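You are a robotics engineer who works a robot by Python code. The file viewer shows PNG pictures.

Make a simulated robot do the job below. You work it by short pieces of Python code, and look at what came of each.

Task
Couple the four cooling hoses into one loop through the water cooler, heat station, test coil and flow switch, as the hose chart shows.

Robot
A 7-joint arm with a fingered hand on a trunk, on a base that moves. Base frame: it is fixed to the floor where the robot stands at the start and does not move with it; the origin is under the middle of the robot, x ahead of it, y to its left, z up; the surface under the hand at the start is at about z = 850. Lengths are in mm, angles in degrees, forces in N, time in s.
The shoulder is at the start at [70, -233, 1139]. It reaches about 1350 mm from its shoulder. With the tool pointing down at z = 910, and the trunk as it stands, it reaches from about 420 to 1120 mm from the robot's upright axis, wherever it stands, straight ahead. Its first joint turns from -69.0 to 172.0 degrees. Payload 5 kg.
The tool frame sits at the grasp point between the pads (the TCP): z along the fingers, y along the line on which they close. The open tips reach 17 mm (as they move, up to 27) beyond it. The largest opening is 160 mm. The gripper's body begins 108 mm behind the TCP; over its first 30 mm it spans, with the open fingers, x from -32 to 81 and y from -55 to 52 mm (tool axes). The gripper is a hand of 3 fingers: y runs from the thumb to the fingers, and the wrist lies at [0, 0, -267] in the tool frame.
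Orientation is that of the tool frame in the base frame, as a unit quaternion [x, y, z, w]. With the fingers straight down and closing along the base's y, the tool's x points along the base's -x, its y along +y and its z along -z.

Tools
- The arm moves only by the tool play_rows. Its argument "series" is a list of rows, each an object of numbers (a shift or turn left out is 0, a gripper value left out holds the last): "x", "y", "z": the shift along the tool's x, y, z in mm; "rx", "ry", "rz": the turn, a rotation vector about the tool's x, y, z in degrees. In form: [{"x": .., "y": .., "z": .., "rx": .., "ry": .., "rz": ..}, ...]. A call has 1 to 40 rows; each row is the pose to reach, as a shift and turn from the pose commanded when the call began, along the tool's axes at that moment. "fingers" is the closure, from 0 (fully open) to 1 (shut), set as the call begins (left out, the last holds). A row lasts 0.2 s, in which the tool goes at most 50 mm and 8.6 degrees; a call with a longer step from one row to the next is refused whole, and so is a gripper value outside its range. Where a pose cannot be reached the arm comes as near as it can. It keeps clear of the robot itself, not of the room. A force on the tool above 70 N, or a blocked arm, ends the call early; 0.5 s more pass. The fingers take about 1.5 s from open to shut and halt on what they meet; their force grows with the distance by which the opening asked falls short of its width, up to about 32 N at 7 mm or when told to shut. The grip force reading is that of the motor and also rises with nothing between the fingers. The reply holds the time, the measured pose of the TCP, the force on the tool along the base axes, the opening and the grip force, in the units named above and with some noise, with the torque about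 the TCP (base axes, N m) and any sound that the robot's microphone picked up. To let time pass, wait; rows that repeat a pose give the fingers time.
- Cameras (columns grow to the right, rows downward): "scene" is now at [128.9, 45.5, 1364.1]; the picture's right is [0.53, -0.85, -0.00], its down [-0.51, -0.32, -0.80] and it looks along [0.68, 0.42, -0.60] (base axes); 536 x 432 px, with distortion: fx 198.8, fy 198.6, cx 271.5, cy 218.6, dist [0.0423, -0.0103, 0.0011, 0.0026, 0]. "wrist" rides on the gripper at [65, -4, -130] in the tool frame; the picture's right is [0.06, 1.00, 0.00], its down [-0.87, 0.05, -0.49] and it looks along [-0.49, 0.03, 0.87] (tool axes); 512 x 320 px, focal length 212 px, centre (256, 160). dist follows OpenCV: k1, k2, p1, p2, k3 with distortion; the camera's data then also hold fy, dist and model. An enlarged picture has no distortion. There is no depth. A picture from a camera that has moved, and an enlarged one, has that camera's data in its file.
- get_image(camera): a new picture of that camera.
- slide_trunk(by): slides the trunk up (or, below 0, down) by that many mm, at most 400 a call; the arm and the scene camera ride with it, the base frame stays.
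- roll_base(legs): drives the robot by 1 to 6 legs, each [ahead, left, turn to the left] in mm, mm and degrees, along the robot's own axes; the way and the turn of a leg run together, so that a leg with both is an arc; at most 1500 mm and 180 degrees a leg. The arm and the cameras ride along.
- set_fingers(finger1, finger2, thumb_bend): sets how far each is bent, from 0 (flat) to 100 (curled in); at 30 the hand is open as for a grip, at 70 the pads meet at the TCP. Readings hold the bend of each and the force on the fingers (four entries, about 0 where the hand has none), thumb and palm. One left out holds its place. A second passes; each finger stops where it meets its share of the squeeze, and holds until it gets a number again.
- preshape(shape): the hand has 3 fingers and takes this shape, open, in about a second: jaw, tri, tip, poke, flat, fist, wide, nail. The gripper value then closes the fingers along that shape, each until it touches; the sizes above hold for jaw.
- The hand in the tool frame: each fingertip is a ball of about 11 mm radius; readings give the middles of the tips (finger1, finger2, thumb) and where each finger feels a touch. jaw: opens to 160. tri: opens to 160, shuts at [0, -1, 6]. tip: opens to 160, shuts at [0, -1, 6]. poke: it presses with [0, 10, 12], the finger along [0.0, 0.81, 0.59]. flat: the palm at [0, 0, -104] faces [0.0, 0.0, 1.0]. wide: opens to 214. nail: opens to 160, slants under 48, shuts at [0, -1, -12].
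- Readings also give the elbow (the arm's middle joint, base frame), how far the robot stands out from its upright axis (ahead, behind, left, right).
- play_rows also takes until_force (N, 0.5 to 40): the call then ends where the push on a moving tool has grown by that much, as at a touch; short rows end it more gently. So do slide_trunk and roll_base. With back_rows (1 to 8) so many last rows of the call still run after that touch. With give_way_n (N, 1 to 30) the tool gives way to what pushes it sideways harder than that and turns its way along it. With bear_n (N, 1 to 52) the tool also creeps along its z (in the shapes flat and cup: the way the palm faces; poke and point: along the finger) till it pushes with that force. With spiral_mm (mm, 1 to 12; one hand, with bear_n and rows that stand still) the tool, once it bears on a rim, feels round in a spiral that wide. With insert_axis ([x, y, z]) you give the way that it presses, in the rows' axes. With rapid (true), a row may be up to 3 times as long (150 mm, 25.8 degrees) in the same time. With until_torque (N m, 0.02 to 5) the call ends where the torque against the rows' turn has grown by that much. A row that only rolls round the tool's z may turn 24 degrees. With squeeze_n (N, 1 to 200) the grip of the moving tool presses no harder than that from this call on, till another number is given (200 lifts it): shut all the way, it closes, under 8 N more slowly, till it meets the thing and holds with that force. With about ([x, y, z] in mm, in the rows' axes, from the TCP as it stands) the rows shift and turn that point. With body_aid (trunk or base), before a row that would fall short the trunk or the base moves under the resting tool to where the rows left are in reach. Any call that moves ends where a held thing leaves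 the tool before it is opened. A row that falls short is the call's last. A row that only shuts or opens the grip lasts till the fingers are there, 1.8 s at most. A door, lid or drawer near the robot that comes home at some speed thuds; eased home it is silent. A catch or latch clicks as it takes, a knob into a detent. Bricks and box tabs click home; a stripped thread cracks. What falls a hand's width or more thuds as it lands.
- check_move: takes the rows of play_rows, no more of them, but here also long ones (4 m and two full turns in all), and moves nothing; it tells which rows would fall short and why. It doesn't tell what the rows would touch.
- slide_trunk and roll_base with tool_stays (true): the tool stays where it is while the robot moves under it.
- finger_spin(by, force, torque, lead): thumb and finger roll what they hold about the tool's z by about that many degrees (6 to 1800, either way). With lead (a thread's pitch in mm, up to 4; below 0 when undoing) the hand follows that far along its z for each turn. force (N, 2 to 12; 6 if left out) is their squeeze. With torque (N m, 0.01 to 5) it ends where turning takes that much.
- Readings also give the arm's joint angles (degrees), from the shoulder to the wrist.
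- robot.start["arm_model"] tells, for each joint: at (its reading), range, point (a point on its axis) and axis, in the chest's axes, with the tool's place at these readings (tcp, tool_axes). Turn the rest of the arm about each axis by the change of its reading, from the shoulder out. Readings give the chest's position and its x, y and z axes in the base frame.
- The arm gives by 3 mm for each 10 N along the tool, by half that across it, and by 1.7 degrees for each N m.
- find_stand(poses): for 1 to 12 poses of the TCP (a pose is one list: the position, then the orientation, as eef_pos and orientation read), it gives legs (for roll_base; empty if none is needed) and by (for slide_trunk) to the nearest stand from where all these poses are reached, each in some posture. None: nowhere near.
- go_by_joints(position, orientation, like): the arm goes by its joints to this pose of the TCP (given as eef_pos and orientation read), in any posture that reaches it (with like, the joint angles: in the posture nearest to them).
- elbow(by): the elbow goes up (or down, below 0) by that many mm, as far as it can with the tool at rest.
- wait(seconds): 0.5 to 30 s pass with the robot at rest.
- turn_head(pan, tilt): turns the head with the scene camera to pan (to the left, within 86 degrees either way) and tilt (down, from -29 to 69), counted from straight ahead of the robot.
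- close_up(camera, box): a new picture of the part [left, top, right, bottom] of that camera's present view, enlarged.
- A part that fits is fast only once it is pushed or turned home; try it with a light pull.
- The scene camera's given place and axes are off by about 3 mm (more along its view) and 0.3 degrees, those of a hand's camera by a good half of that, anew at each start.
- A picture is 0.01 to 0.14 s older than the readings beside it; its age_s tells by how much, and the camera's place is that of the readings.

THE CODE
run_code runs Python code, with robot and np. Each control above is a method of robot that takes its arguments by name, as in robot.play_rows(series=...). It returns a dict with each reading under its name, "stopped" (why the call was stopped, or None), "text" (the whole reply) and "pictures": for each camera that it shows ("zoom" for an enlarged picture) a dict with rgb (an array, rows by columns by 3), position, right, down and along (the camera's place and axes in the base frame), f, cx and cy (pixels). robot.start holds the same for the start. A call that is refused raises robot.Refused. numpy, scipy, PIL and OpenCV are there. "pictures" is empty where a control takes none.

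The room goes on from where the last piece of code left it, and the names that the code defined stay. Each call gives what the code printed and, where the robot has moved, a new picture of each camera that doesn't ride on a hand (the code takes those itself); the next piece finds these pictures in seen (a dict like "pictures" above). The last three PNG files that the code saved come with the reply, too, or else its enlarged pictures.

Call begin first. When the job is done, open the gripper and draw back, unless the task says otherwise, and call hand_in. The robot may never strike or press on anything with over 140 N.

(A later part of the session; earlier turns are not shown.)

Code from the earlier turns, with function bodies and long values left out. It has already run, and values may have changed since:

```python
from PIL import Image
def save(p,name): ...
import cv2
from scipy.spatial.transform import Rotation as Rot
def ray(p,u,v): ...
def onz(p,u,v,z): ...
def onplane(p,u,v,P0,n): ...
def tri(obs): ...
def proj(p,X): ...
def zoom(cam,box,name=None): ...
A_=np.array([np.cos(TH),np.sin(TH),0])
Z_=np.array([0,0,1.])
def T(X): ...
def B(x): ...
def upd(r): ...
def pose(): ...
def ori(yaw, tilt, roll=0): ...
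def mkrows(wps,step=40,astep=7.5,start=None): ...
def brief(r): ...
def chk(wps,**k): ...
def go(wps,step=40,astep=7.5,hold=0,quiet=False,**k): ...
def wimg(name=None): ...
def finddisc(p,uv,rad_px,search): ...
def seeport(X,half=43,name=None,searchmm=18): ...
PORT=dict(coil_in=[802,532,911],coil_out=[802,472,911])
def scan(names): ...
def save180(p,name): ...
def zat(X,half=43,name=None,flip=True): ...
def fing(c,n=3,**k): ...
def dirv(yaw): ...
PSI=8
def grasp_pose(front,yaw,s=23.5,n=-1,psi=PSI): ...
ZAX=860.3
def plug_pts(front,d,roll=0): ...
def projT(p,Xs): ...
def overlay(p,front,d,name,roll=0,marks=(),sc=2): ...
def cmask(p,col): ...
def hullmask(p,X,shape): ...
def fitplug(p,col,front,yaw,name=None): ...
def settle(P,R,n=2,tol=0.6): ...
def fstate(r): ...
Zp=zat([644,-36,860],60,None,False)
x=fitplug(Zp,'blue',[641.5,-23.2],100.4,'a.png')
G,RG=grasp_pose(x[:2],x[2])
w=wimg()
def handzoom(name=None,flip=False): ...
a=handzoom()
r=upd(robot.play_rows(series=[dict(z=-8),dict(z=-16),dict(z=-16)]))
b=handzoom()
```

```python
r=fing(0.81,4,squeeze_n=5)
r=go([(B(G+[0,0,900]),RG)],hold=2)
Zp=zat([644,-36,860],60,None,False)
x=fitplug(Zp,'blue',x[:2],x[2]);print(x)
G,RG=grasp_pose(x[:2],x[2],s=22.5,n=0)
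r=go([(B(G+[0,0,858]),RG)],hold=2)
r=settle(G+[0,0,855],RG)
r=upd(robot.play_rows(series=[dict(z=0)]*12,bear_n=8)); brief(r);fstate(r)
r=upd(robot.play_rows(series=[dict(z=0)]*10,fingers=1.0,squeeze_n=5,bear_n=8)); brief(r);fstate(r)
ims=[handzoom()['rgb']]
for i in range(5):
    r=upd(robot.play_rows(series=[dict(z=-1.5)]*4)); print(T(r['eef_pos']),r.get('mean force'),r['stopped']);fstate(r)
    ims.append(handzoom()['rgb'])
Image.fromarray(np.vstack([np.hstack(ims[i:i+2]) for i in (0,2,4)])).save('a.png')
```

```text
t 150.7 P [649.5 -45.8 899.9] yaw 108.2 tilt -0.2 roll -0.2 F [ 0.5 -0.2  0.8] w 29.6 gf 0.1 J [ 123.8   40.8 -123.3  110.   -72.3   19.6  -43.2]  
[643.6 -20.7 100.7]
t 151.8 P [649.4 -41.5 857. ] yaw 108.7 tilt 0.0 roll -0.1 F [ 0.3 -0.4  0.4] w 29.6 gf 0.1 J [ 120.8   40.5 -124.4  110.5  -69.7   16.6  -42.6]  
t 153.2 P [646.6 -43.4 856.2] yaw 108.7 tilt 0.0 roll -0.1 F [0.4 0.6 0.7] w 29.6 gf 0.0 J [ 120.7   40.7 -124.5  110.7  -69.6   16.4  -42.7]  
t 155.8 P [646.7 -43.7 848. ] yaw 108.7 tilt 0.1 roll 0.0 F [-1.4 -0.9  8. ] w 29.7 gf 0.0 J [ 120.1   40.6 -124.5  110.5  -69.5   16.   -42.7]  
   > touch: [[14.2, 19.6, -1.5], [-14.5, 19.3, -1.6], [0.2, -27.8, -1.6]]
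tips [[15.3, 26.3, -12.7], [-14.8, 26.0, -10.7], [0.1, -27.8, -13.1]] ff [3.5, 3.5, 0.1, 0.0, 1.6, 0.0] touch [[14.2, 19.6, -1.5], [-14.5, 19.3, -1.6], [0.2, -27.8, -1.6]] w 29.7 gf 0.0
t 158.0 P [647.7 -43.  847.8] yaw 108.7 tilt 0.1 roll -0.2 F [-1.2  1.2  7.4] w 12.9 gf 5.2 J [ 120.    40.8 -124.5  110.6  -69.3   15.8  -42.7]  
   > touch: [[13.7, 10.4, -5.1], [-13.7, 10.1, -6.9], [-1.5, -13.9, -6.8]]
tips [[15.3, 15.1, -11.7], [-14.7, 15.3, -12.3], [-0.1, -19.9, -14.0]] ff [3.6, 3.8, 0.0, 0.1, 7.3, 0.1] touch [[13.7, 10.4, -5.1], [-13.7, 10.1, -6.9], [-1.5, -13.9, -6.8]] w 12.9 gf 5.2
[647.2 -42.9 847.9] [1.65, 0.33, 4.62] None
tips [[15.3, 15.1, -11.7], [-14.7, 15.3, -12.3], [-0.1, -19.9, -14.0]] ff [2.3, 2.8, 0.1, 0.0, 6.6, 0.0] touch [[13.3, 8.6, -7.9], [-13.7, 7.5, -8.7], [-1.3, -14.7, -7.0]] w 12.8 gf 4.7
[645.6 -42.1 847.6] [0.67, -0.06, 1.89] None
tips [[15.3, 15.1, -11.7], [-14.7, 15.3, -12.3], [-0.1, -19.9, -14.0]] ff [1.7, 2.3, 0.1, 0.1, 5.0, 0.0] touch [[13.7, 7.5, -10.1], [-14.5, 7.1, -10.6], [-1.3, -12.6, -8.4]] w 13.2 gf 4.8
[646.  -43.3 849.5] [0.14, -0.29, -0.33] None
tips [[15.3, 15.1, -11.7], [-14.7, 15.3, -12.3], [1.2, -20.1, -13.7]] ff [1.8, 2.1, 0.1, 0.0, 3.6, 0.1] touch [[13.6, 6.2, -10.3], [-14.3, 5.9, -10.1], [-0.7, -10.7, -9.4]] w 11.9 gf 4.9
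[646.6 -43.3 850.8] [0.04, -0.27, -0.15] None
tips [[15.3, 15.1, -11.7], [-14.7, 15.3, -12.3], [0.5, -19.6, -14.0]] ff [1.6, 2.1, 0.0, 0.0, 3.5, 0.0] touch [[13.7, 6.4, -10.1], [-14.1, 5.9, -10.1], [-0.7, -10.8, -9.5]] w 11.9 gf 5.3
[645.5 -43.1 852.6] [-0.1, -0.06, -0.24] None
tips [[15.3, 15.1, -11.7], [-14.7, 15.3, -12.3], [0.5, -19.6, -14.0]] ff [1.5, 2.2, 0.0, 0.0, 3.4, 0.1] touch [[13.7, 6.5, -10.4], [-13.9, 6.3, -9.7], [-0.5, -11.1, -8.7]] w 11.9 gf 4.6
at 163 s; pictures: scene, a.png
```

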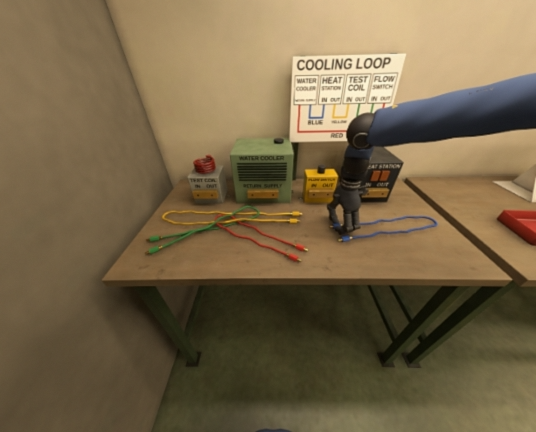

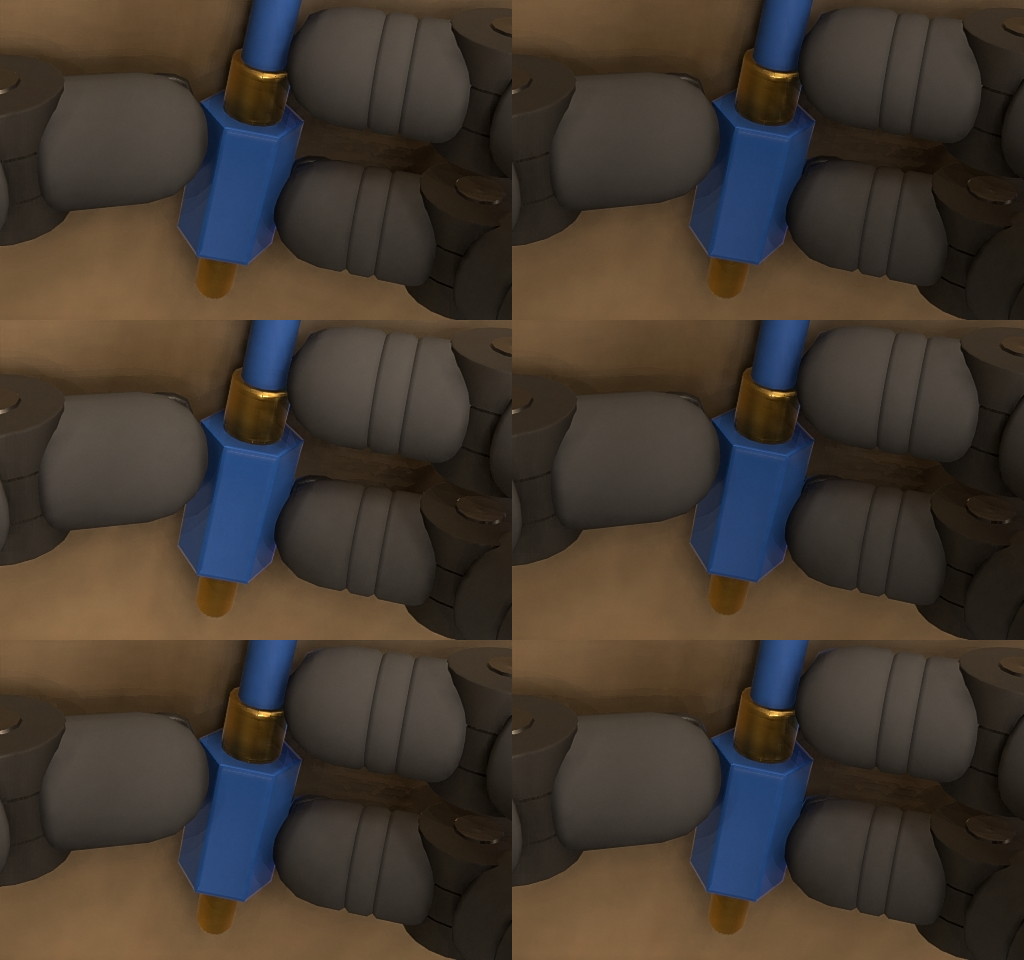

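```python
ims=[]
r=upd(robot.play_rows(series=[dict(z=-2*i) for i in range(1,8)]+[dict(z=-14)]*2)); brief(r);fstate(r);ims.append(handzoom()['rgb'])
r=upd(robot.wait(seconds=8)); brief(r);fstate(r);print(r.get('mean force'));ims.append(handzoom()['rgb'])
Image.fromarray(np.hstack(ims)).save('a.png')
zoom('scene',[315,195,375,243],'b.png');
```

```text
t 165.3 P [645.9 -42.4 865.8] yaw 108.7 tilt 0.0 roll -0.1 F [ 0.2 -0.8 -0.7] w 11.9 gf 5.0 J [ 121.2   40.9 -123.7  110.7  -70.6   17.1  -42.8]  
   > touch: [[13.7, 5.9, -9.6], [-13.8, 6.2, -10.5], [-1.1, -11.5, -8.9]]
tips [[15.3, 15.1, -11.7], [-14.7, 15.3, -12.3], [0.5, -19.6, -14.0]] ff [1.4, 2.1, 0.0, 0.1, 3.5, 0.0] touch [[13.7, 5.9, -9.6], [-13.8, 6.2, -10.5], [-1.1, -11.5, -8.9]] w 11.9 gf 5.0
t 173.3 P [645.8 -42.4 865.8] yaw 108.7 tilt 0.0 roll -0.1 F [0.3 0.3 0.1] w 11.9 gf 4.6 J [ 121.2   40.9 -123.7  110.6  -70.6   17.1  -42.8]  
   > touch: [[13.8, 5.2, -9.6], [-14.4, 5.5, -10.3], [-1.1, -10.8, -9.4]]
tips [[15.3, 15.1, -11.7], [-14.7, 15.3, -12.3], [0.5, -19.6, -14.0]] ff [1.4, 2.1, 0.0, 0.0, 3.5, 0.0] touch [[13.8, 5.2, -9.6], [-14.4, 5.5, -10.3], [-1.1, -10.8, -9.4]] w 11.9 gf 4.6
[0.03, -0.1, -0.41]
at 173 s; pictures: scene, a.png, b.png
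```

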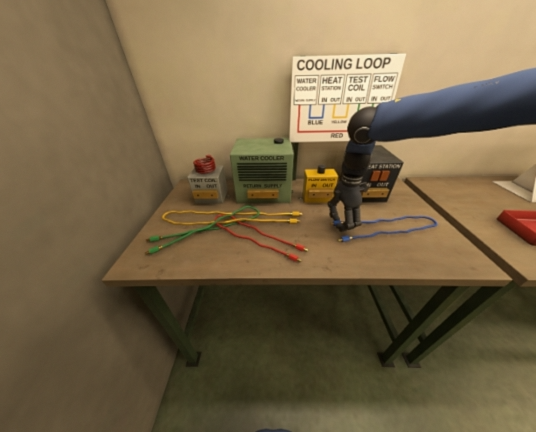

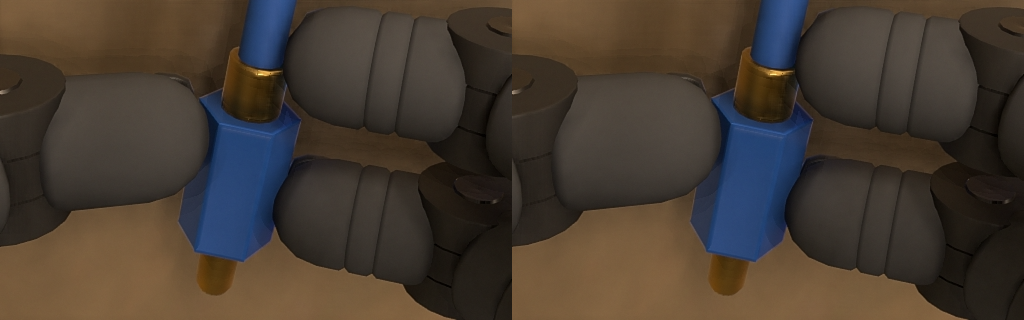

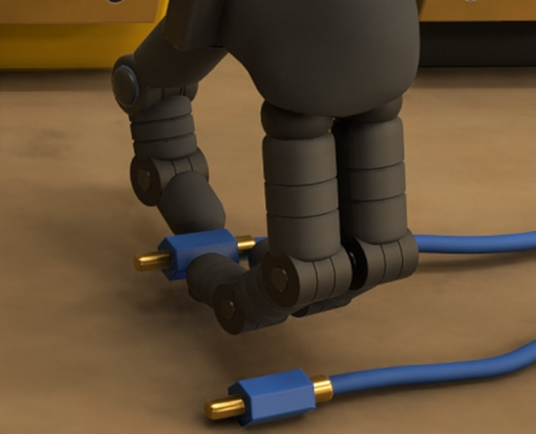

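```python
ims=[]
for s in [9,14]:
    r=upd(robot.play_rows(series=[dict(z=0)]*8,fingers=1.0,squeeze_n=s)); brief(r);fstate(r);ims.append(handzoom()['rgb'])
Image.fromarray(np.hstack(ims)).save('a.png')
```

```text
t 175.0 P [645.8 -42.4 865.8] yaw 108.7 tilt 0.0 roll -0.1 F [-0.9 -0.2 -1. ] w 10.0 gf 9.3 J [ 121.2   40.9 -123.7  110.6  -70.6   17.1  -42.8]  
   > touch: [[14.3, 6.1, -9.4], [-14.0, 8.0, -10.0], [-1.5, -9.8, -9.4]]
tips [[14.3, 14.1, -12.4], [-14.7, 15.3, -12.3], [0.1, -19.0, -12.9]] ff [3.0, 3.7, 0.1, 0.0, 7.0, 0.0] touch [[14.3, 6.1, -9.4], [-14.0, 8.0, -10.0], [-1.5, -9.8, -9.4]] w 10.0 gf 9.3
t 176.7 P [645.8 -42.4 865.8] yaw 108.7 tilt 0.0 roll -0.1 F [-0.6 -0.5  0.6] w 8.2 gf 14.4 J [ 121.2   40.9 -123.7  110.7  -70.6   17.1  -42.8]  
   > touch: [[13.7, 6.1, -8.7], [-13.8, 7.6, -8.9], [-1.0, -10.1, -8.5]]
tips [[15.1, 13.3, -11.0], [-14.4, 13.9, -10.3], [0.6, -17.9, -13.0]] ff [4.5, 6.2, 0.0, 0.1, 11.2, 0.0] touch [[13.7, 6.1, -8.7], [-13.8, 7.6, -8.9], [-1.0, -10.1, -8.5]] w 8.2 gf 14.4
at 177 s; pictures: scene, a.png
```

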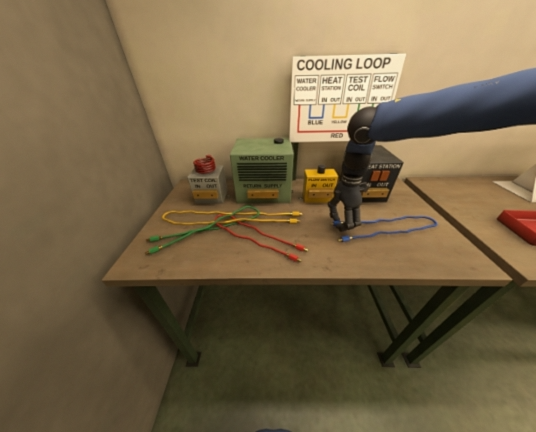

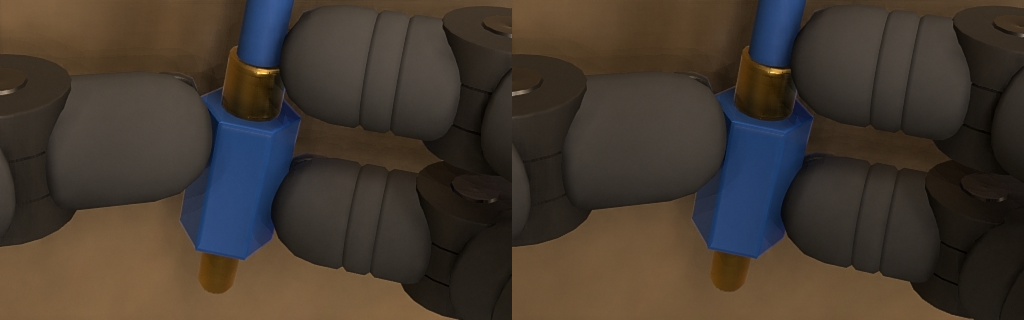

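```python
P,R=pose();Pt=T(P)
r=go([(B([Pt[0],Pt[1],920]),R),(B([680,-120,930]),ori(58,0)),(B([722,-198,899]),ori(8,0))],step=15,astep=5,hold=2);fstate(r)
w=wimg();save180(w,'a.png')
Zi=zoom('wrist',[256-60,185-37,256+60,185+38],'b.png')
```

```text
t 182.6 P [ 722.1 -196.5  899.4] yaw 8.0 tilt -0.4 roll 0.1 F [ 0.1  0.5 -0.9] w 8.5 gf 14.3 J [ 121.5   46.6 -124.9   94.   -78.1   20.2   35. ]  
   > touch: [[13.5, 6.2, -9.5], [-13.8, 6.5, -9.0], [-1.6, -9.6, -9.4]]
tips [[15.1, 13.3, -11.0], [-14.4, 13.9, -10.3], [0.6, -17.9, -13.0]] ff [3.7, 6.8, 0.0, 0.0, 10.9, 0.0] touch [[13.5, 6.2, -9.5], [-13.8, 6.5, -9.0], [-1.6, -9.6, -9.4]] w 8.5 gf 14.3
at 183 s; pictures: scene, a.png, b.png
```

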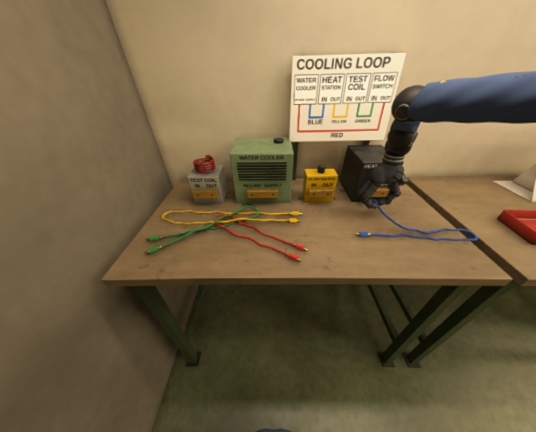

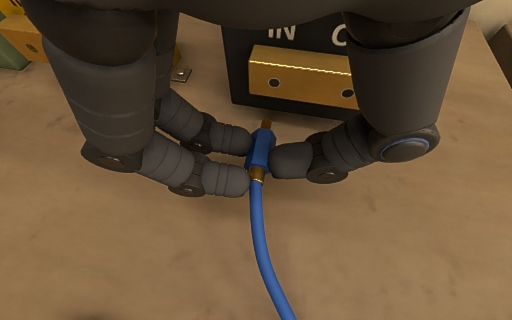

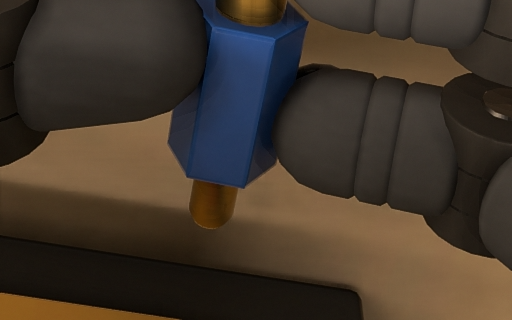

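```python
from scipy.optimize import least_squares
def dir3(yaw,pitch): return dirv(yaw)*np.cos(np.radians(pitch))+np.array([0,0,np.sin(np.radians(pitch))])
# ring index: 0 left vertex,1 top-left,2 top-right,3 right vertex (seen along the plug); the wrist picture is upside down
def pnp(p,kp,x0,zprior=None,zs=1.0):
    def res(x):
        P=plug_pts(x[:3],dir3(x[3],x[4]),x[5]);out=[]
        for (k,i),uv in kp.items(): out+=list(projT(p,[P[k][i]])[0]-uv)
        if zprior is not None: out.append((x[2]-zprior)/zs)
        return np.array(out)
    s=least_squares(res,x0);return s.x,np.sqrt(np.mean(s.fun**2))
kp={('b',2):(209,28),('b',1):(276,40),('f',2):(187,177),('f',1):(244,187),('b',0):(307,24),('f',0):(276,161),('f',3):(168,147)}
for zp in [None,911.5]:
    xi,e=pnp(Zi,kp,[745,-197,911,0,0,0],zp,0.3);print(xi,e)
overlay(Zi,xi[:3],dir3(xi[3],xi[4]),'a.png',xi[5])
s=robot.get_image(camera='scene')['pictures']['scene'];uv=proj(s,B([765,-198,910]))
Zs=zoom('scene',[uv[0]-30,uv[1]-24,uv[0]+30,uv[1]+24]);overlay(Zs,xi[:3],dir3(xi[3],xi[4]),'b.png',xi[5],marks=[PORT['h_in'],PORT['h_out']]);
o=seeport(PORT['h_in']); print(T(onplane(*o[:3],B([801,0,0]),A_)),PORT['h_in'])
```

```text
[ 749.1 -198.4  905.2    2.3    1.8    4.1] 1.4779400722402913
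[ 745.3 -199.   910.4    2.6   -1.     4. ] 2.639277414399165
[ 801.  -197.3  908.7] [ 800.8 -198.1  909.9]
at 183 s; pictures: a.png, b.png
```

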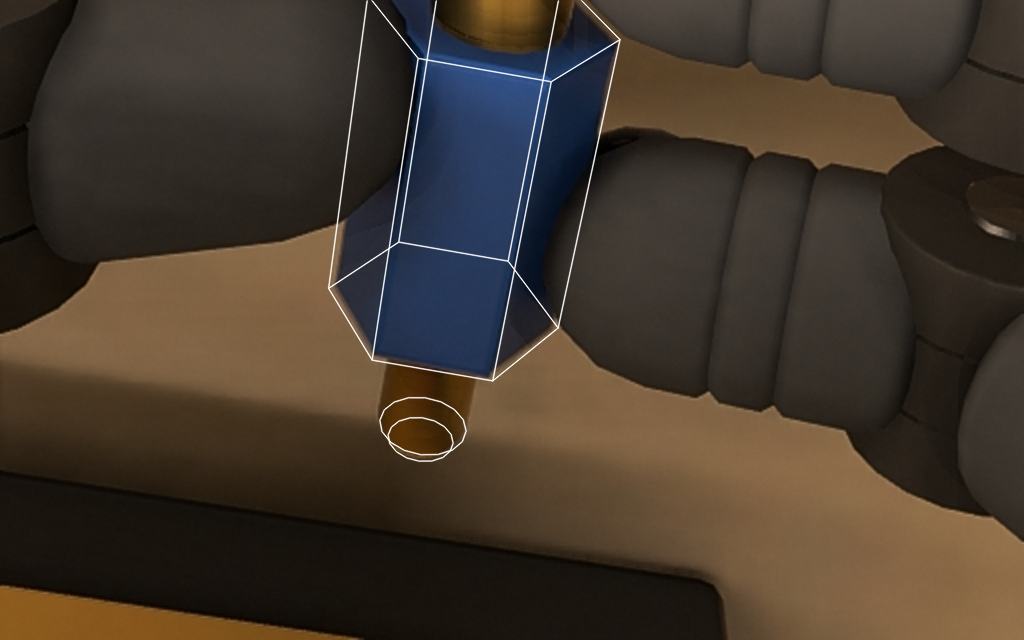

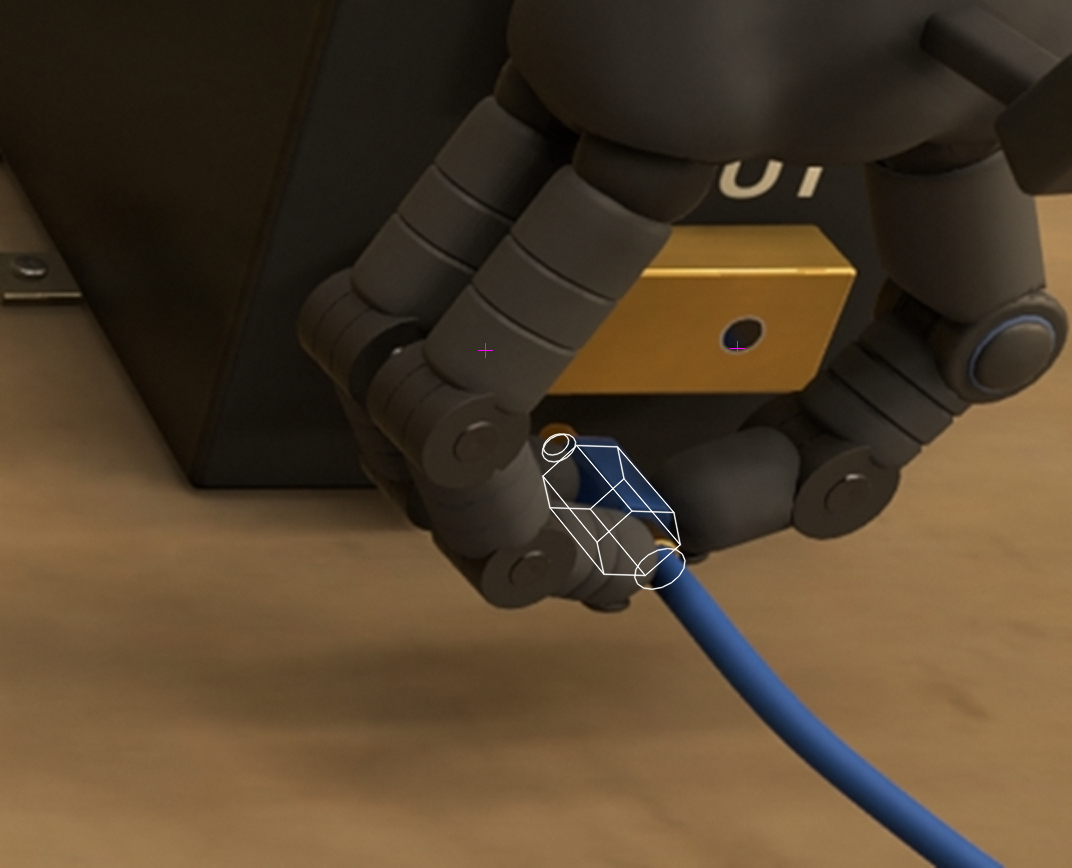

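```python
def rel(d,dyaw=0,dtilt=0,about=None,**k):
    P,R=pose()
    Q=Rot.from_rotvec(Z_*np.radians(dyaw)).as_matrix()@Rot.from_rotvec(-R[:,1]*np.radians(dtilt)).as_matrix()
    c=P if about is None else P+R@np.array(about)
    Pn=c+Q@(P-c)+B(d)
    return go([(Pn,Q@R)],**k)
r=rel([33,1.0,-0.5],dyaw=-2.5,dtilt=0.8,about=[-37,-5,-11],step=8,hold=3)
Zi=zoom('wrist',[250-55,190-34,250+55,190+35],'a.png')
print(T(Zi['position']))
```

```text
t 184.3 P [ 755.3 -196.5  898.4] yaw 5.2 tilt 0.7 roll -0.0 F [-0.4 -0.  -0.3] w 8.5 gf 14.3 J [ 120.    44.4 -124.7   89.4  -76.9   20.3   35.9]  
   > touch: [[14.0, 5.4, -9.0], [-13.3, 7.7, -9.2], [-1.0, -10.8, -9.4]]
[ 688.7 -207.4 1029. ]
at 184 s; pictures: scene, a.png
```

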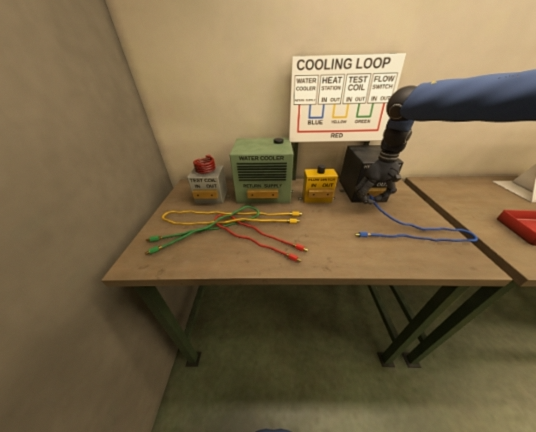

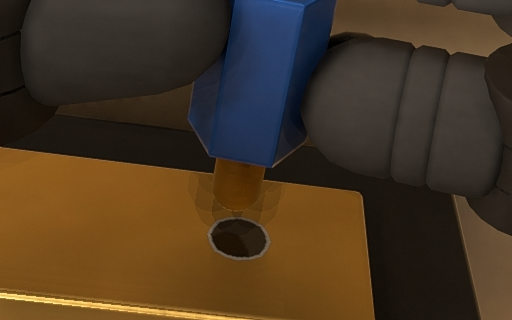

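```python
Hh=T(onplane(Zi,239.5,239,B([801,0,0]),A_));print('hole',Hh)
for z in [908,910,912]:
    top=T(onz(Zi,242.5+0.5,161+0.5,z+8.0)); tip=T(onz(Zi,237.5,210.5,z+2.8)); print(z,top,tip)
r=rel([14,0,0],step=1,until_force=4);fstate(r)
Zi=zoom('wrist',[250-55,190-34,250+55,190+35],'a.png')
```

```text
hole [ 801.  -197.5  907. ]
908 [ 777.9 -199.7  916. ] [ 791.7 -198.9  910.8]
910 [ 776.3 -199.8  918. ] [ 789.9 -199.   912.8]
912 [ 774.7 -199.9  920. ] [ 788.2 -199.2  914.8]
t 187.0 P [ 764.9 -197.1  899.1] yaw 5.2 tilt 0.8 roll -0.2 F [-0.4 -1.   1. ] w 6.9 gf 13.9 J [ 119.5   43.6 -124.6   88.   -76.9   20.5   35.3] STOP stopped in row 11: the force on the tool changed by as much as was asked; the commanded pose now lies on the row's line, as far along as the tool got
   > touch: [[13.7, 5.0, -1.6], [-15.0, 7.2, -7.3], [1.6, -7.4, -3.9]]
tips [[15.2, 11.8, -11.9], [-14.4, 13.9, -10.3], [-0.2, -16.9, -12.4]] ff [4.8, 6.0, 0.0, 0.0, 13.0, 0.0] touch [[13.7, 5.0, -1.6], [-15.0, 7.2, -7.3], [1.6, -7.4, -3.9]] w 6.9 gf 13.9
at 187 s; pictures: scene, a.png
```

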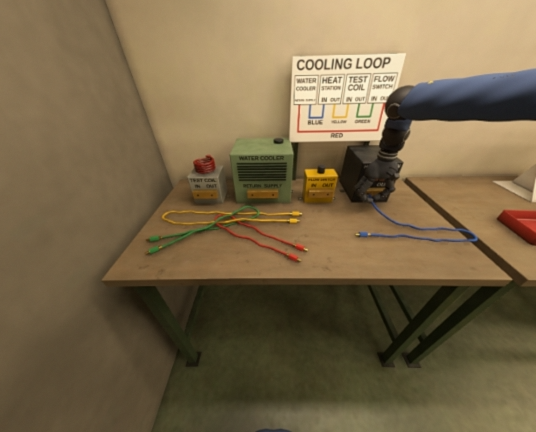

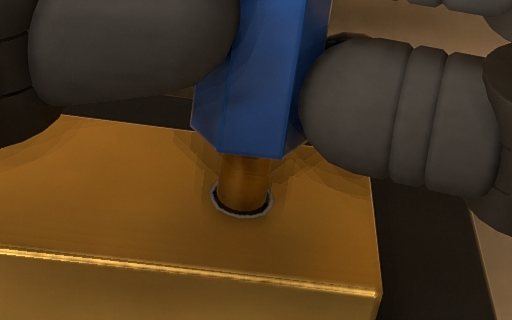

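```python
Zi=zoom('wrist',[250-70,170-44,250+70,170+44])
Image.fromarray(cv2.resize(Zi['rgb'],None,fx=2,fy=2,interpolation=cv2.INTER_CUBIC)).save('a.png')
s=robot.get_image(camera='scene')['pictures']['scene'];uv=proj(s,B([775,-198,910]))
Zs=zoom('scene',[uv[0]-30,uv[1]-24,uv[0]+30,uv[1]+24],'b.png')
```

```text
at 187 s; pictures: a.png, b.png
```

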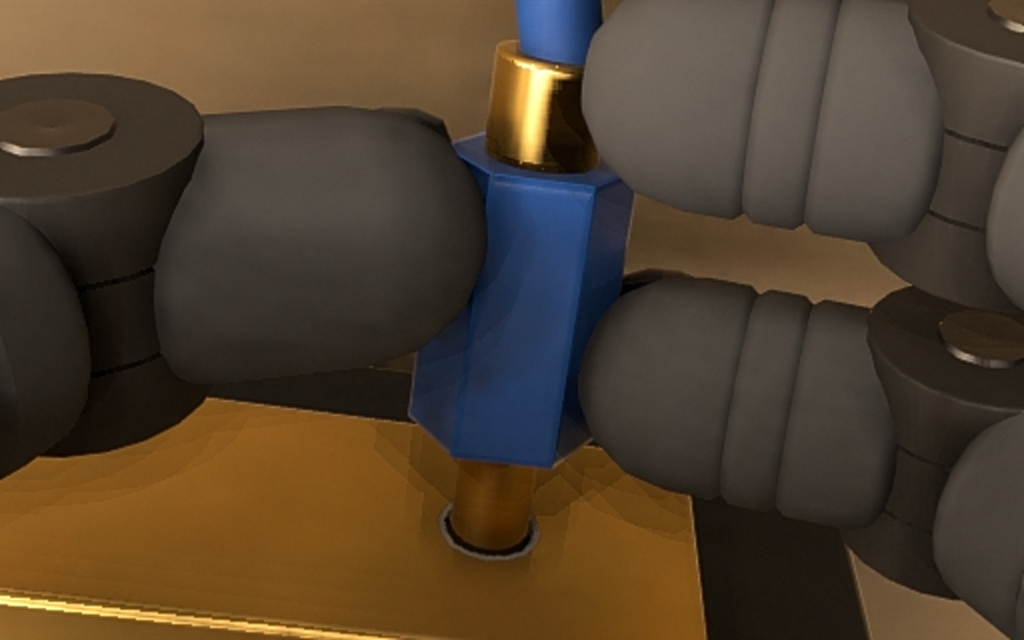

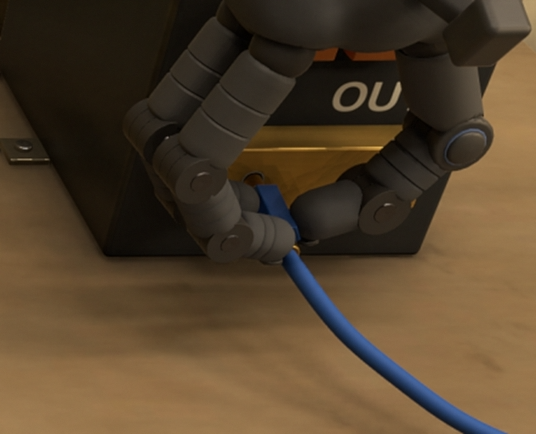

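```python
r=rel([-20,0,0],step=3,hold=1);fstate(r)
r=rel([-30,0,-35],step=5,hold=1);fstate(r)
r=rel([0,0,-18],step=1.5,until_force=2.5);fstate(r)
r=fing(0.81,5);brief(r)
r=rel([0,0,45],step=10,hold=2)
w=wimg();save180(w,'a.png')
```

```text
t 188.6 P [ 744.2 -195.5  897.6] yaw 5.2 tilt 0.7 roll -0.2 F [-0.3 -0.4  0.1] w 6.8 gf 13.9 J [ 120.1   45.3 -124.1   91.2  -77.4   19.5   36.8]  
   > touch: [[13.9, 5.2, -2.8], [-13.8, 6.4, -7.4], [0.1, -8.8, -3.6]]
tips [[15.2, 11.8, -11.9], [-15.5, 13.9, -11.9], [-0.2, -16.9, -12.4]] ff [4.7, 6.0, 0.0, 0.1, 12.6, 0.0] touch [[13.9, 5.2, -2.8], [-13.8, 6.4, -7.4], [0.1, -8.8, -3.6]] w 6.8 gf 13.9
t 191.3 P [ 714.7 -196.7  863.1] yaw 5.2 tilt 0.7 roll -0.2 F [ 0.6 -0.  -0.5] w 6.8 gf 14.4 J [ 118.6   48.5 -123.7   96.6  -76.1   16.3   39.5]  
   > touch: [[13.4, 5.9, -2.7], [-14.9, 5.8, -7.3], [-0.1, -9.3, -4.3]]
tips [[15.2, 11.8, -11.9], [-15.5, 13.9, -11.9], [-0.2, -16.9, -12.4]] ff [4.8, 5.8, 0.0, 0.0, 12.4, 0.0] touch [[13.4, 5.9, -2.7], [-14.9, 5.8, -7.3], [-0.1, -9.3, -4.3]] w 6.8 gf 14.4
t 193.3 P [ 714.8 -194.9  855.4] yaw 5.2 tilt 0.6 roll -0.0 F [-0.2 -0.2  0.3] w 6.1 gf 14.3 J [ 118.5   48.1 -124.7   96.5  -75.    16.4   39.8] STOP stopped in row 8: the force on the tool changed by as much as was asked; the commanded pose now lies on the row's line, as far along as the tool got
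   > touch: [[13.3, 5.1, -1.8], [-14.6, 5.8, -7.3], [-1.7, -9.1, -3.3]]
tips [[15.2, 11.8, -11.9], [-14.8, 13.9, -10.4], [-0.2, -16.9, -12.4]] ff [4.8, 6.5, 0.0, 0.0, 13.1, 0.1] touch [[13.3, 5.1, -1.8], [-14.6, 5.8, -7.3], [-1.7, -9.1, -3.3]] w 6.1 gf 14.3
t 195.4 P [ 715.5 -197.1  854.9] yaw 5.2 tilt 0.6 roll -0.0 F [-0.9 -0.2 -0.9] w 30.7 gf 0.0 J [ 118.5   48.2 -124.7   96.5  -75.    16.4   39.7]  
t 196.9 P [ 715.8 -196.9  899.6] yaw 5.2 tilt 0.5 roll 0.0 F [-0.6  0.8  0.6] w 30.6 gf 0.0 J [ 121.1   48.  -123.3   95.8  -78.4   18.5   38.7]
at 197 s; pictures: scene, a.png
```

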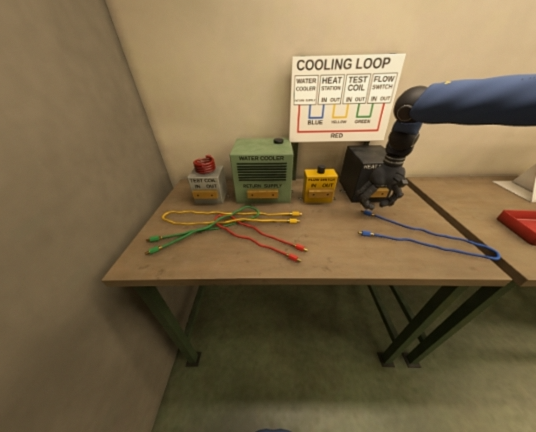

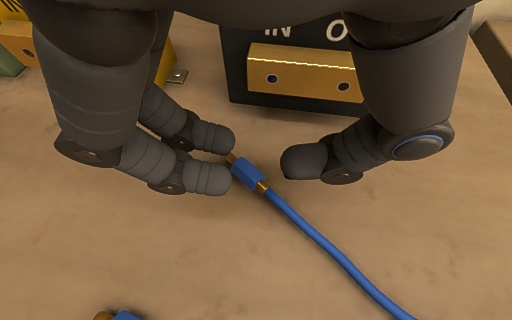

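```python
def grasp_pose(front,yaw,s=22.5,n=0,psi=PSI,roll=0,tilt=0):
    P=np.array([front[0],front[1],0.])-dirv(yaw)*s+dirv(yaw+90)*n
    return P,ori(yaw+psi,tilt,roll)
f=T(onz(w,512-236,320-161,ZAX));b=T(onz(w,512-258,320-183,ZAX));yw=np.degrees(np.arctan2(*(f-b)[1::-1]));print(f,b,yw)
G,RG=grasp_pose(f,yw,roll=3)
r=go([(B(G+[0,0,900]),RG)],hold=2)
Zp=zat(f-dirv(yw)*13,60,None,False)
x=fitplug(Zp,'blue',f,yw,'a.png');print(x)
def takeit(x,roll=3,bear=15,sq=12,s=22.5,psi=PSI,n=0,tilt=0):
    G,RG=grasp_pose(x[:2],x[2],roll=roll,s=s,psi=psi,n=n,tilt=tilt)
    r=go([(B(G+[0,0,875]),RG),(B(G+[0,0,856]),RG)],step=12,hold=2,until_force=6)
    r=upd(robot.play_rows(series=[dict(z=0)]*10,bear_n=4)); brief(r);fstate(r)
    r=upd(robot.play_rows(series=[dict(z=0)]*8,fingers=1.0,squeeze_n=5,bear_n=4)); brief(r);fstate(r)
    r=upd(robot.play_rows(series=[dict(z=0)]*10,fingers=1.0,squeeze_n=5,bear_n=bear)); brief(r);fstate(r)
    r=upd(robot.play_rows(series=[dict(z=0)]*8,fingers=1.0,squeeze_n=sq,bear_n=bear)); brief(r);fstate(r)
    a=handzoom()
    r=rel([0,0,12],step=1.2,hold=2);fstate(r)
    b=handzoom()
    Image.fromarray(np.hstack([a['rgb'],b['rgb']])).save('b.png')
    return r
r=takeit(x)
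```

```text
[ 742.3 -174.4  860.3] [ 723.7 -197.8  860.3] 51.38891930106592
t 199.1 P [ 727.3 -190.8  900.3] yaw 59.3 tilt -0.2 roll 3.2 F [ 0.1  0.2 -0.6] w 30.6 gf 0.1 J [ 123.    44.  -129.2   91.9  -75.6   25.1  -16.9]  
[ 740.5 -175.2   53. ]
t 200.9 P [ 725.1 -193.3  880.2] yaw 60.4 tilt 0.3 roll 2.1 F [-4.4 -0.3  1.7] w 30.6 gf 0.0 J [ 121.7   45.1 -128.9   93.1  -74.    22.7  -17.1] STOP stopped in row 4: the force on the tool changed by as much as was asked; the commanded pose now lies on the row's line, as far along as the tool got
   > touch: [-, -, [-5.4, -80.0, -50.7]]
t 203.1 P [ 725.  -193.9  877.4] yaw 60.6 tilt 0.5 roll 1.6 F [-9.2  1.8  5.1] w 30.8 gf 0.0 J [ 121.6   45.3 -128.8   93.5  -73.7   21.9  -16.9]  
   > touch: [-, -, [-6.5, -80.0, -50.6]]
tips [[14.9, 24.7, -11.9], [-15.7, 25.7, -12.0], [0.1, -28.4, -13.0]] ff [0.1, 0.0, 0.0, 0.1, 9.4, 0.1] touch [None, None, [-6.5, -80.0, -50.6]] w 30.8 gf 0.0
t 206.0 P [ 724.9 -192.9  865.8] yaw 61.0 tilt 0.1 roll 2.7 F [ 0.4 -0.3  0.1] w 0.0 gf 5.1 J [ 120.6   44.9 -128.9   92.8  -73.6   22.5  -17.6]  
tips [[14.3, 4.8, -12.5], [-14.5, 4.7, -12.6], [1.3, -8.9, -13.7]] ff [0.0, 0.0, 0.0, 0.0, 0.0, 0.0] touch None w 0.0 gf 5.1
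t 208.3 P [ 725.5 -193.3  862.4] yaw 61.1 tilt 0.5 roll 2.5 F [-2.5 -2.7 16.2] w 0.0 gf 4.6 J [ 120.    45.1 -128.7   92.7  -73.1   22.1  -17.7]  
   > touch: [-, [-14.0, 2.2, -5.4], [-1.6, -4.5, -6.7]]
tips [[14.3, 4.8, -12.5], [-15.9, 4.6, -13.7], [0.7, -9.0, -16.3]] ff [0.1, 9.5, 0.0, 0.1, 10.0, 0.1] touch [None, [-14.0, 2.2, -5.4], [-1.6, -4.5, -6.7]] w 0.0 gf 4.6
t 210.2 P [ 726.  -191.2  861.4] yaw 61.1 tilt 0.5 roll 2.5 F [ 0.8  0.5 16.1] w 0.0 gf 11.9 J [ 120.    45.1 -128.6   92.7  -73.1   22.   -17.7]  
   > touch: [-, [-12.5, 0.6, -7.6], [0.1, -3.8, -8.6]]
tips [[14.8, 4.3, -13.8], [-15.2, 3.9, -14.6], [0.1, -6.8, -17.0]] ff [0.1, 9.9, 0.0, 0.0, 14.8, 0.1] touch [None, [-12.5, 0.6, -7.6], [0.1, -3.8, -8.6]] w 0.0 gf 11.9
t 212.6 P [ 725.3 -192.5  867.2] yaw 61.1 tilt 0.1 roll 2.6 F [ 0.  -0.8  0.2] w 0.0 gf 12.3 J [ 120.4   45.1 -128.5   92.7  -73.9   22.3  -17.7]  
tips [[15.5, 4.1, -11.8], [-14.8, 3.9, -13.5], [0.5, -6.6, -15.4]] ff [0.0, 0.0, 0.0, 0.0, 0.0, 0.0] touch None w 0.0 gf 12.3
at 213 s; pictures: scene, a.png, b.png
```

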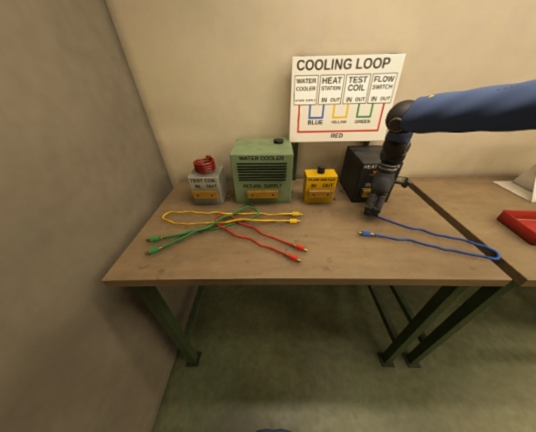

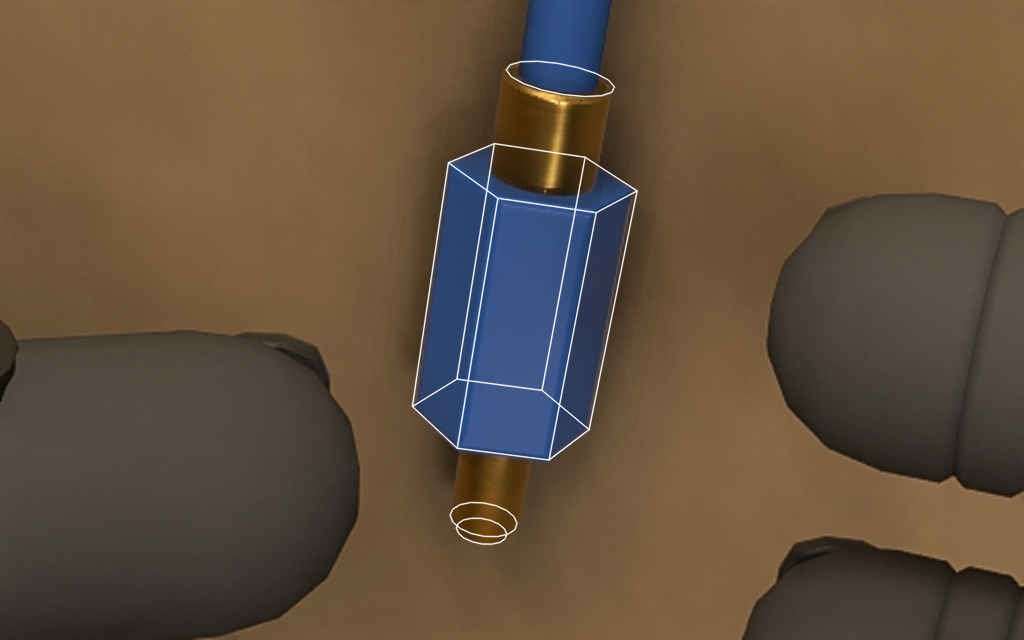

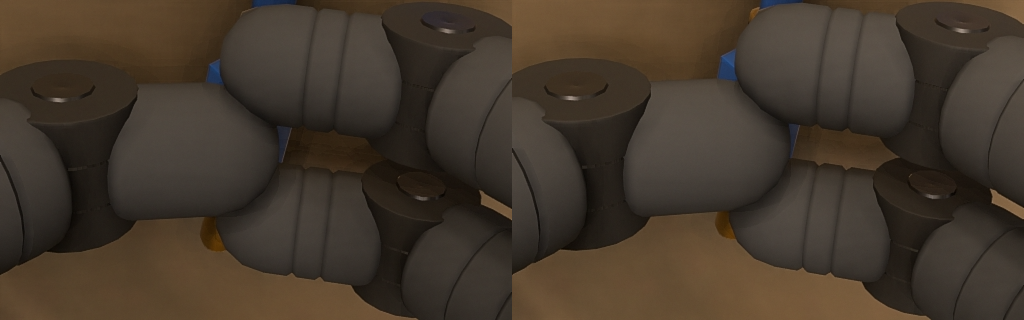

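```python
r=rel([-15,0,30],step=8,hold=1)
r=fing(0.77,5,squeeze_n=5)
G,RG=grasp_pose(x[:2],x[2],psi=-15)
r=go([(B(G+[-5,0,905]),RG)],hold=2)
Zp=zat(np.array([x[0],x[1],ZAX])-dirv(x[2])*13,60,None,False)
x=fitplug(Zp,'blue',x[:2],x[2],'a.png');print(x)
def down(x,roll=3,s=22.5,psi=PSI,n=0,tilt=0):
    G,RG=grasp_pose(x[:2],x[2],roll=roll,s=s,psi=psi,n=n,tilt=tilt)
    r=go([(B(G+[0,0,885]),RG),(B(G+[0,0,857]),RG)],step=8,hold=2,until_force=4)
    if r['stopped'] : fstate(r); raise RuntimeError('touched early')
    r=upd(robot.play_rows(series=[dict(z=0)]*10,bear_n=4)); brief(r);fstate(r)
    if r['eef_pos'][2]>852: raise RuntimeError('too high')
    return r
def shut(bear=15,sq=12):
    r=upd(robot.play_rows(series=[dict(z=0)]*8,fingers=1.0,squeeze_n=5,bear_n=4)); brief(r);fstate(r)
    r=upd(robot.play_rows(series=[dict(z=0)]*10,fingers=1.0,squeeze_n=5,bear_n=bear)); brief(r);fstate(r)
    r=upd(robot.play_rows(series=[dict(z=0)]*8,fingers=1.0,squeeze_n=sq,bear_n=bear)); brief(r);fstate(r)
    return r
r=down(x,psi=-15)
r=upd(robot.play_rows(series=[dict(z=0)]*8,fingers=1.0,squeeze_n=5,bear_n=3)); brief(r);fstate(r)
handzoom('b.png');
```

```text
t 216.6 P [ 709.5 -193.1  896.8] yaw 61.1 tilt 0.1 roll 2.6 F [-1.  -0.4 -0.2] w 0.0 gf 11.9 J [ 122.9   46.2 -127.6   94.8  -76.3   23.1  -17.5]  
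t 219.9 P [ 722.2 -192.5  904.4] yaw 38.0 tilt -0.1 roll 0.3 F [-0.1 -0.2 -0.3] w 36.1 gf 0.0 J [ 122.3   46.2 -125.5   94.2  -77.5   20.9    5.5]  
[ 739.6 -175.5   52.8]
t 222.6 P [ 727.5 -191.4  857.8] yaw 38.1 tilt 0.2 roll 2.9 F [ 0.6 -1.   0.7] w 36.1 gf 0.1 J [ 118.7   46.5 -126.2   92.9  -74.    21.1    4.8]  
t 224.7 P [ 725.7 -193.2  849.4] yaw 38.2 tilt 0.4 roll 2.7 F [-0.6 -1.8  3.6] w 36.2 gf 0.1 J [ 118.    46.6 -126.1   93.   -73.5   20.4    5. ]  
   > touch: [-, -, [0.5, -30.7, -2.2]]
tips [[15.7, 29.0, -11.1], [-14.7, 28.9, -10.4], [0.7, -29.8, -12.8]] ff [0.1, 0.0, 0.0, 0.0, 3.5, 0.0] touch [None, None, [0.5, -30.7, -2.2]] w 36.2 gf 0.1
t 227.3 P [ 725.1 -193.1  849.7] yaw 38.1 tilt 0.2 roll 2.9 F [ 0.3 -1.   3.9] w 11.2 gf 5.2 J [ 118.    46.7 -126.1   93.   -73.5   20.4    5. ]  
   > touch: [[13.5, 1.0, -11.4], [-15.9, 9.0, -8.6], [1.3, -14.7, -7.0]]
tips [[15.2, 9.7, -12.4], [-15.3, 16.6, -12.0], [-0.5, -21.3, -13.8]] ff [1.4, 3.0, 0.1, 0.1, 6.9, 0.0] touch [[13.5, 1.0, -11.4], [-15.9, 9.0, -8.6], [1.3, -14.7, -7.0]] w 11.2 gf 5.2
at 227 s; pictures: scene, a.png, b.png
```

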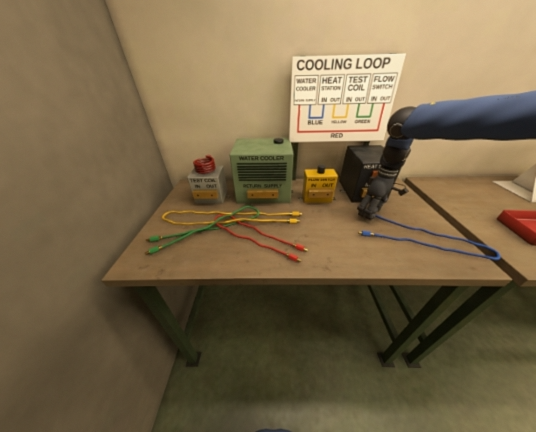

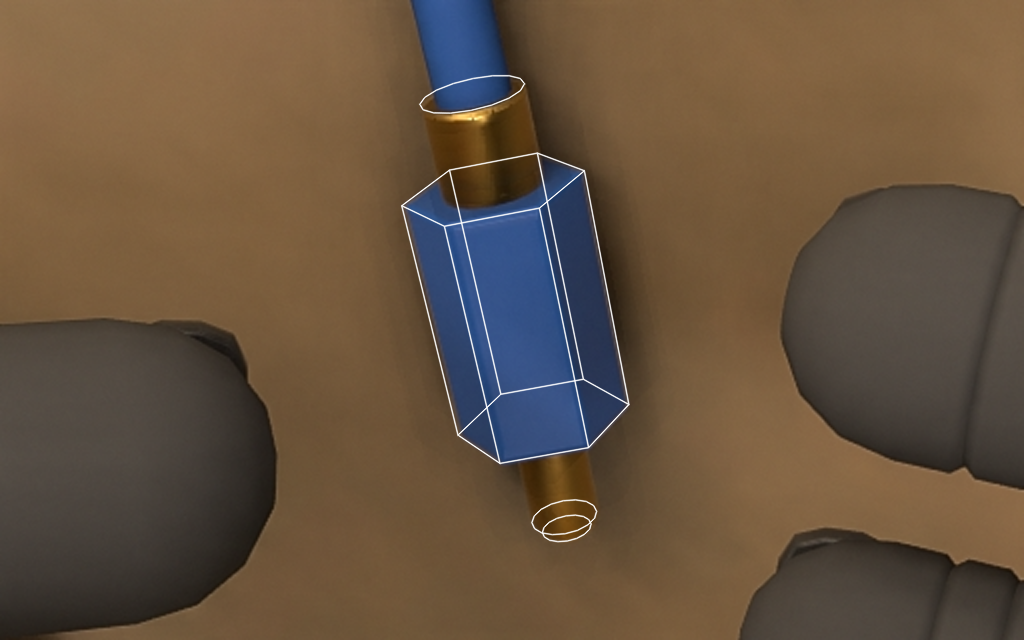

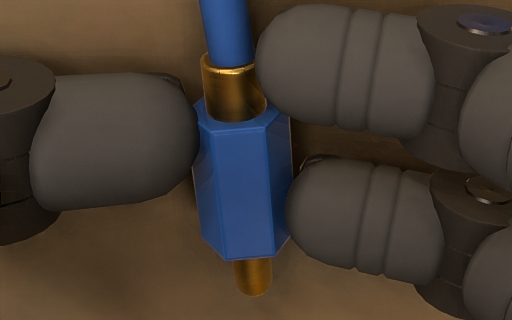

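```python
r=rel([0,0,2],step=1,hold=1,quiet=True)
r=rel([-40,0,0],dyaw=5,step=4,hold=1);fstate(r)
r=fing(0.80,4,squeeze_n=5);fstate(r)
for b in [4,10,16,24]:
    r=upd(robot.play_rows(series=[dict(z=0)]*8,bear_n=b)); brief(r);fstate(r)
r=rel([0,0,12],step=3,hold=1)
r=rel([0,0,45],step=10,hold=2)
w=wimg();save180(w,'a.png')
```

```text
t 230.9 P [ 686.4 -194.3  850.5] yaw 42.7 tilt -0.0 roll 3.0 F [0.7 1.5 1.7] w 10.3 gf 4.6 J [ 119.5   49.6 -125.8   98.9  -74.7   19.1    2.9]  
   > touch: [[14.1, 0.4, -8.2], [-16.3, 8.2, -8.1], [0.9, -11.1, -8.5]]
tips [[15.2, 9.7, -12.4], [-15.4, 15.8, -12.4], [-0.1, -19.9, -13.3]] ff [1.5, 2.1, 0.0, 0.1, 4.2, 0.0] touch [[14.1, 0.4, -8.2], [-16.3, 8.2, -8.1], [0.9, -11.1, -8.5]] w 10.3 gf 4.6
tips [[15.6, 25.4, -12.0], [-15.5, 27.0, -11.6], [0.4, -28.2, -13.4]] ff [0.0, 0.0, 0.0, 0.0, 0.0, 0.2] touch None w 31.2 gf 0.1
t 234.7 P [ 685.5 -192.1  848.8] yaw 42.7 tilt -0.0 roll 3.0 F [ 0.3 -1.3  4.5] w 32.4 gf 0.1 J [ 119.3   49.7 -125.8   99.   -74.7   18.7    3.2]  
   > touch: [-, -, [-0.1, -28.6, -2.6]]
tips [[15.6, 25.4, -12.0], [-15.5, 27.0, -11.6], [0.4, -28.2, -13.4]] ff [0.0, 0.0, 0.0, 0.1, 4.5, 0.0] touch [None, None, [-0.1, -28.6, -2.6]] w 32.4 gf 0.1
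t 236.7 P [ 686.  -192.1  848.4] yaw 42.5 tilt -0.0 roll 2.3 F [-1.9 -2.7 10.3] w 32.7 gf 0.1 J [ 119.2   49.6 -125.7   99.1  -74.6   18.3    3.4]  
   > touch: [-, -, [0.4, -27.8, -1.5]]
tips [[15.6, 25.4, -12.0], [-15.5, 27.0, -11.6], [-0.3, -28.2, -14.2]] ff [0.0, 0.0, 0.1, 0.0, 11.1, 0.0] touch [None, None, [0.4, -27.8, -1.5]] w 32.7 gf 0.1
t 238.5 P [ 686.1 -193.5  849.2] yaw 42.9 tilt 0.1 roll 2.1 F [-1.1 -2.9 16.4] w 33.4 gf 0.0 J [ 119.1   49.7 -125.6   99.3  -74.5   17.9    3.2]  
   > touch: [-, -, [-0.4, -28.0, -1.8]]
tips [[15.6, 25.4, -12.0], [-15.5, 27.0, -11.6], [-0.3, -28.2, -14.2]] ff [0.0, 0.0, 0.0, 0.0, 16.1, 0.0] touch [None, None, [-0.4, -28.0, -1.8]] w 33.4 gf 0.0
t 240.4 P [ 686.2 -193.4  849. ] yaw 42.8 tilt 0.2 roll 1.8 F [-1.4 -1.9 22. ] w 33.7 gf 0.3 J [ 119.1   49.8 -125.5   99.4  -74.4   17.4    3.4]  
   > touch: [-, -, [-0.1, -28.8, -1.8]]
tips [[15.6, 25.4, -12.0], [-15.5, 27.0, -11.6], [-0.3, -28.2, -14.2]] ff [0.0, 0.0, 0.0, 0.0, 22.1, 0.0] touch [None, None, [-0.1, -28.8, -1.8]] w 33.7 gf 0.3
t 241.9 P [ 686.3 -192.6  851.5] yaw 43.0 tilt 0.0 roll 2.8 F [-0.4  0.   3.1] w 33.4 gf 0.1 J [ 119.2   49.8 -125.2   99.1  -75.    18.7    2.8]  
   > touch: [-, -, [0.3, -31.4, 0.0]]
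t 243.4 P [ 686.4 -193.4  895.3] yaw 43.1 tilt 0.0 roll 3.1 F [-0.5  1.5 -1.1] w 32.7 gf 0.0 J [ 122.2   49.5 -124.7   98.6  -77.9   21.4    1.9]
at 243 s; pictures: scene, a.png
```

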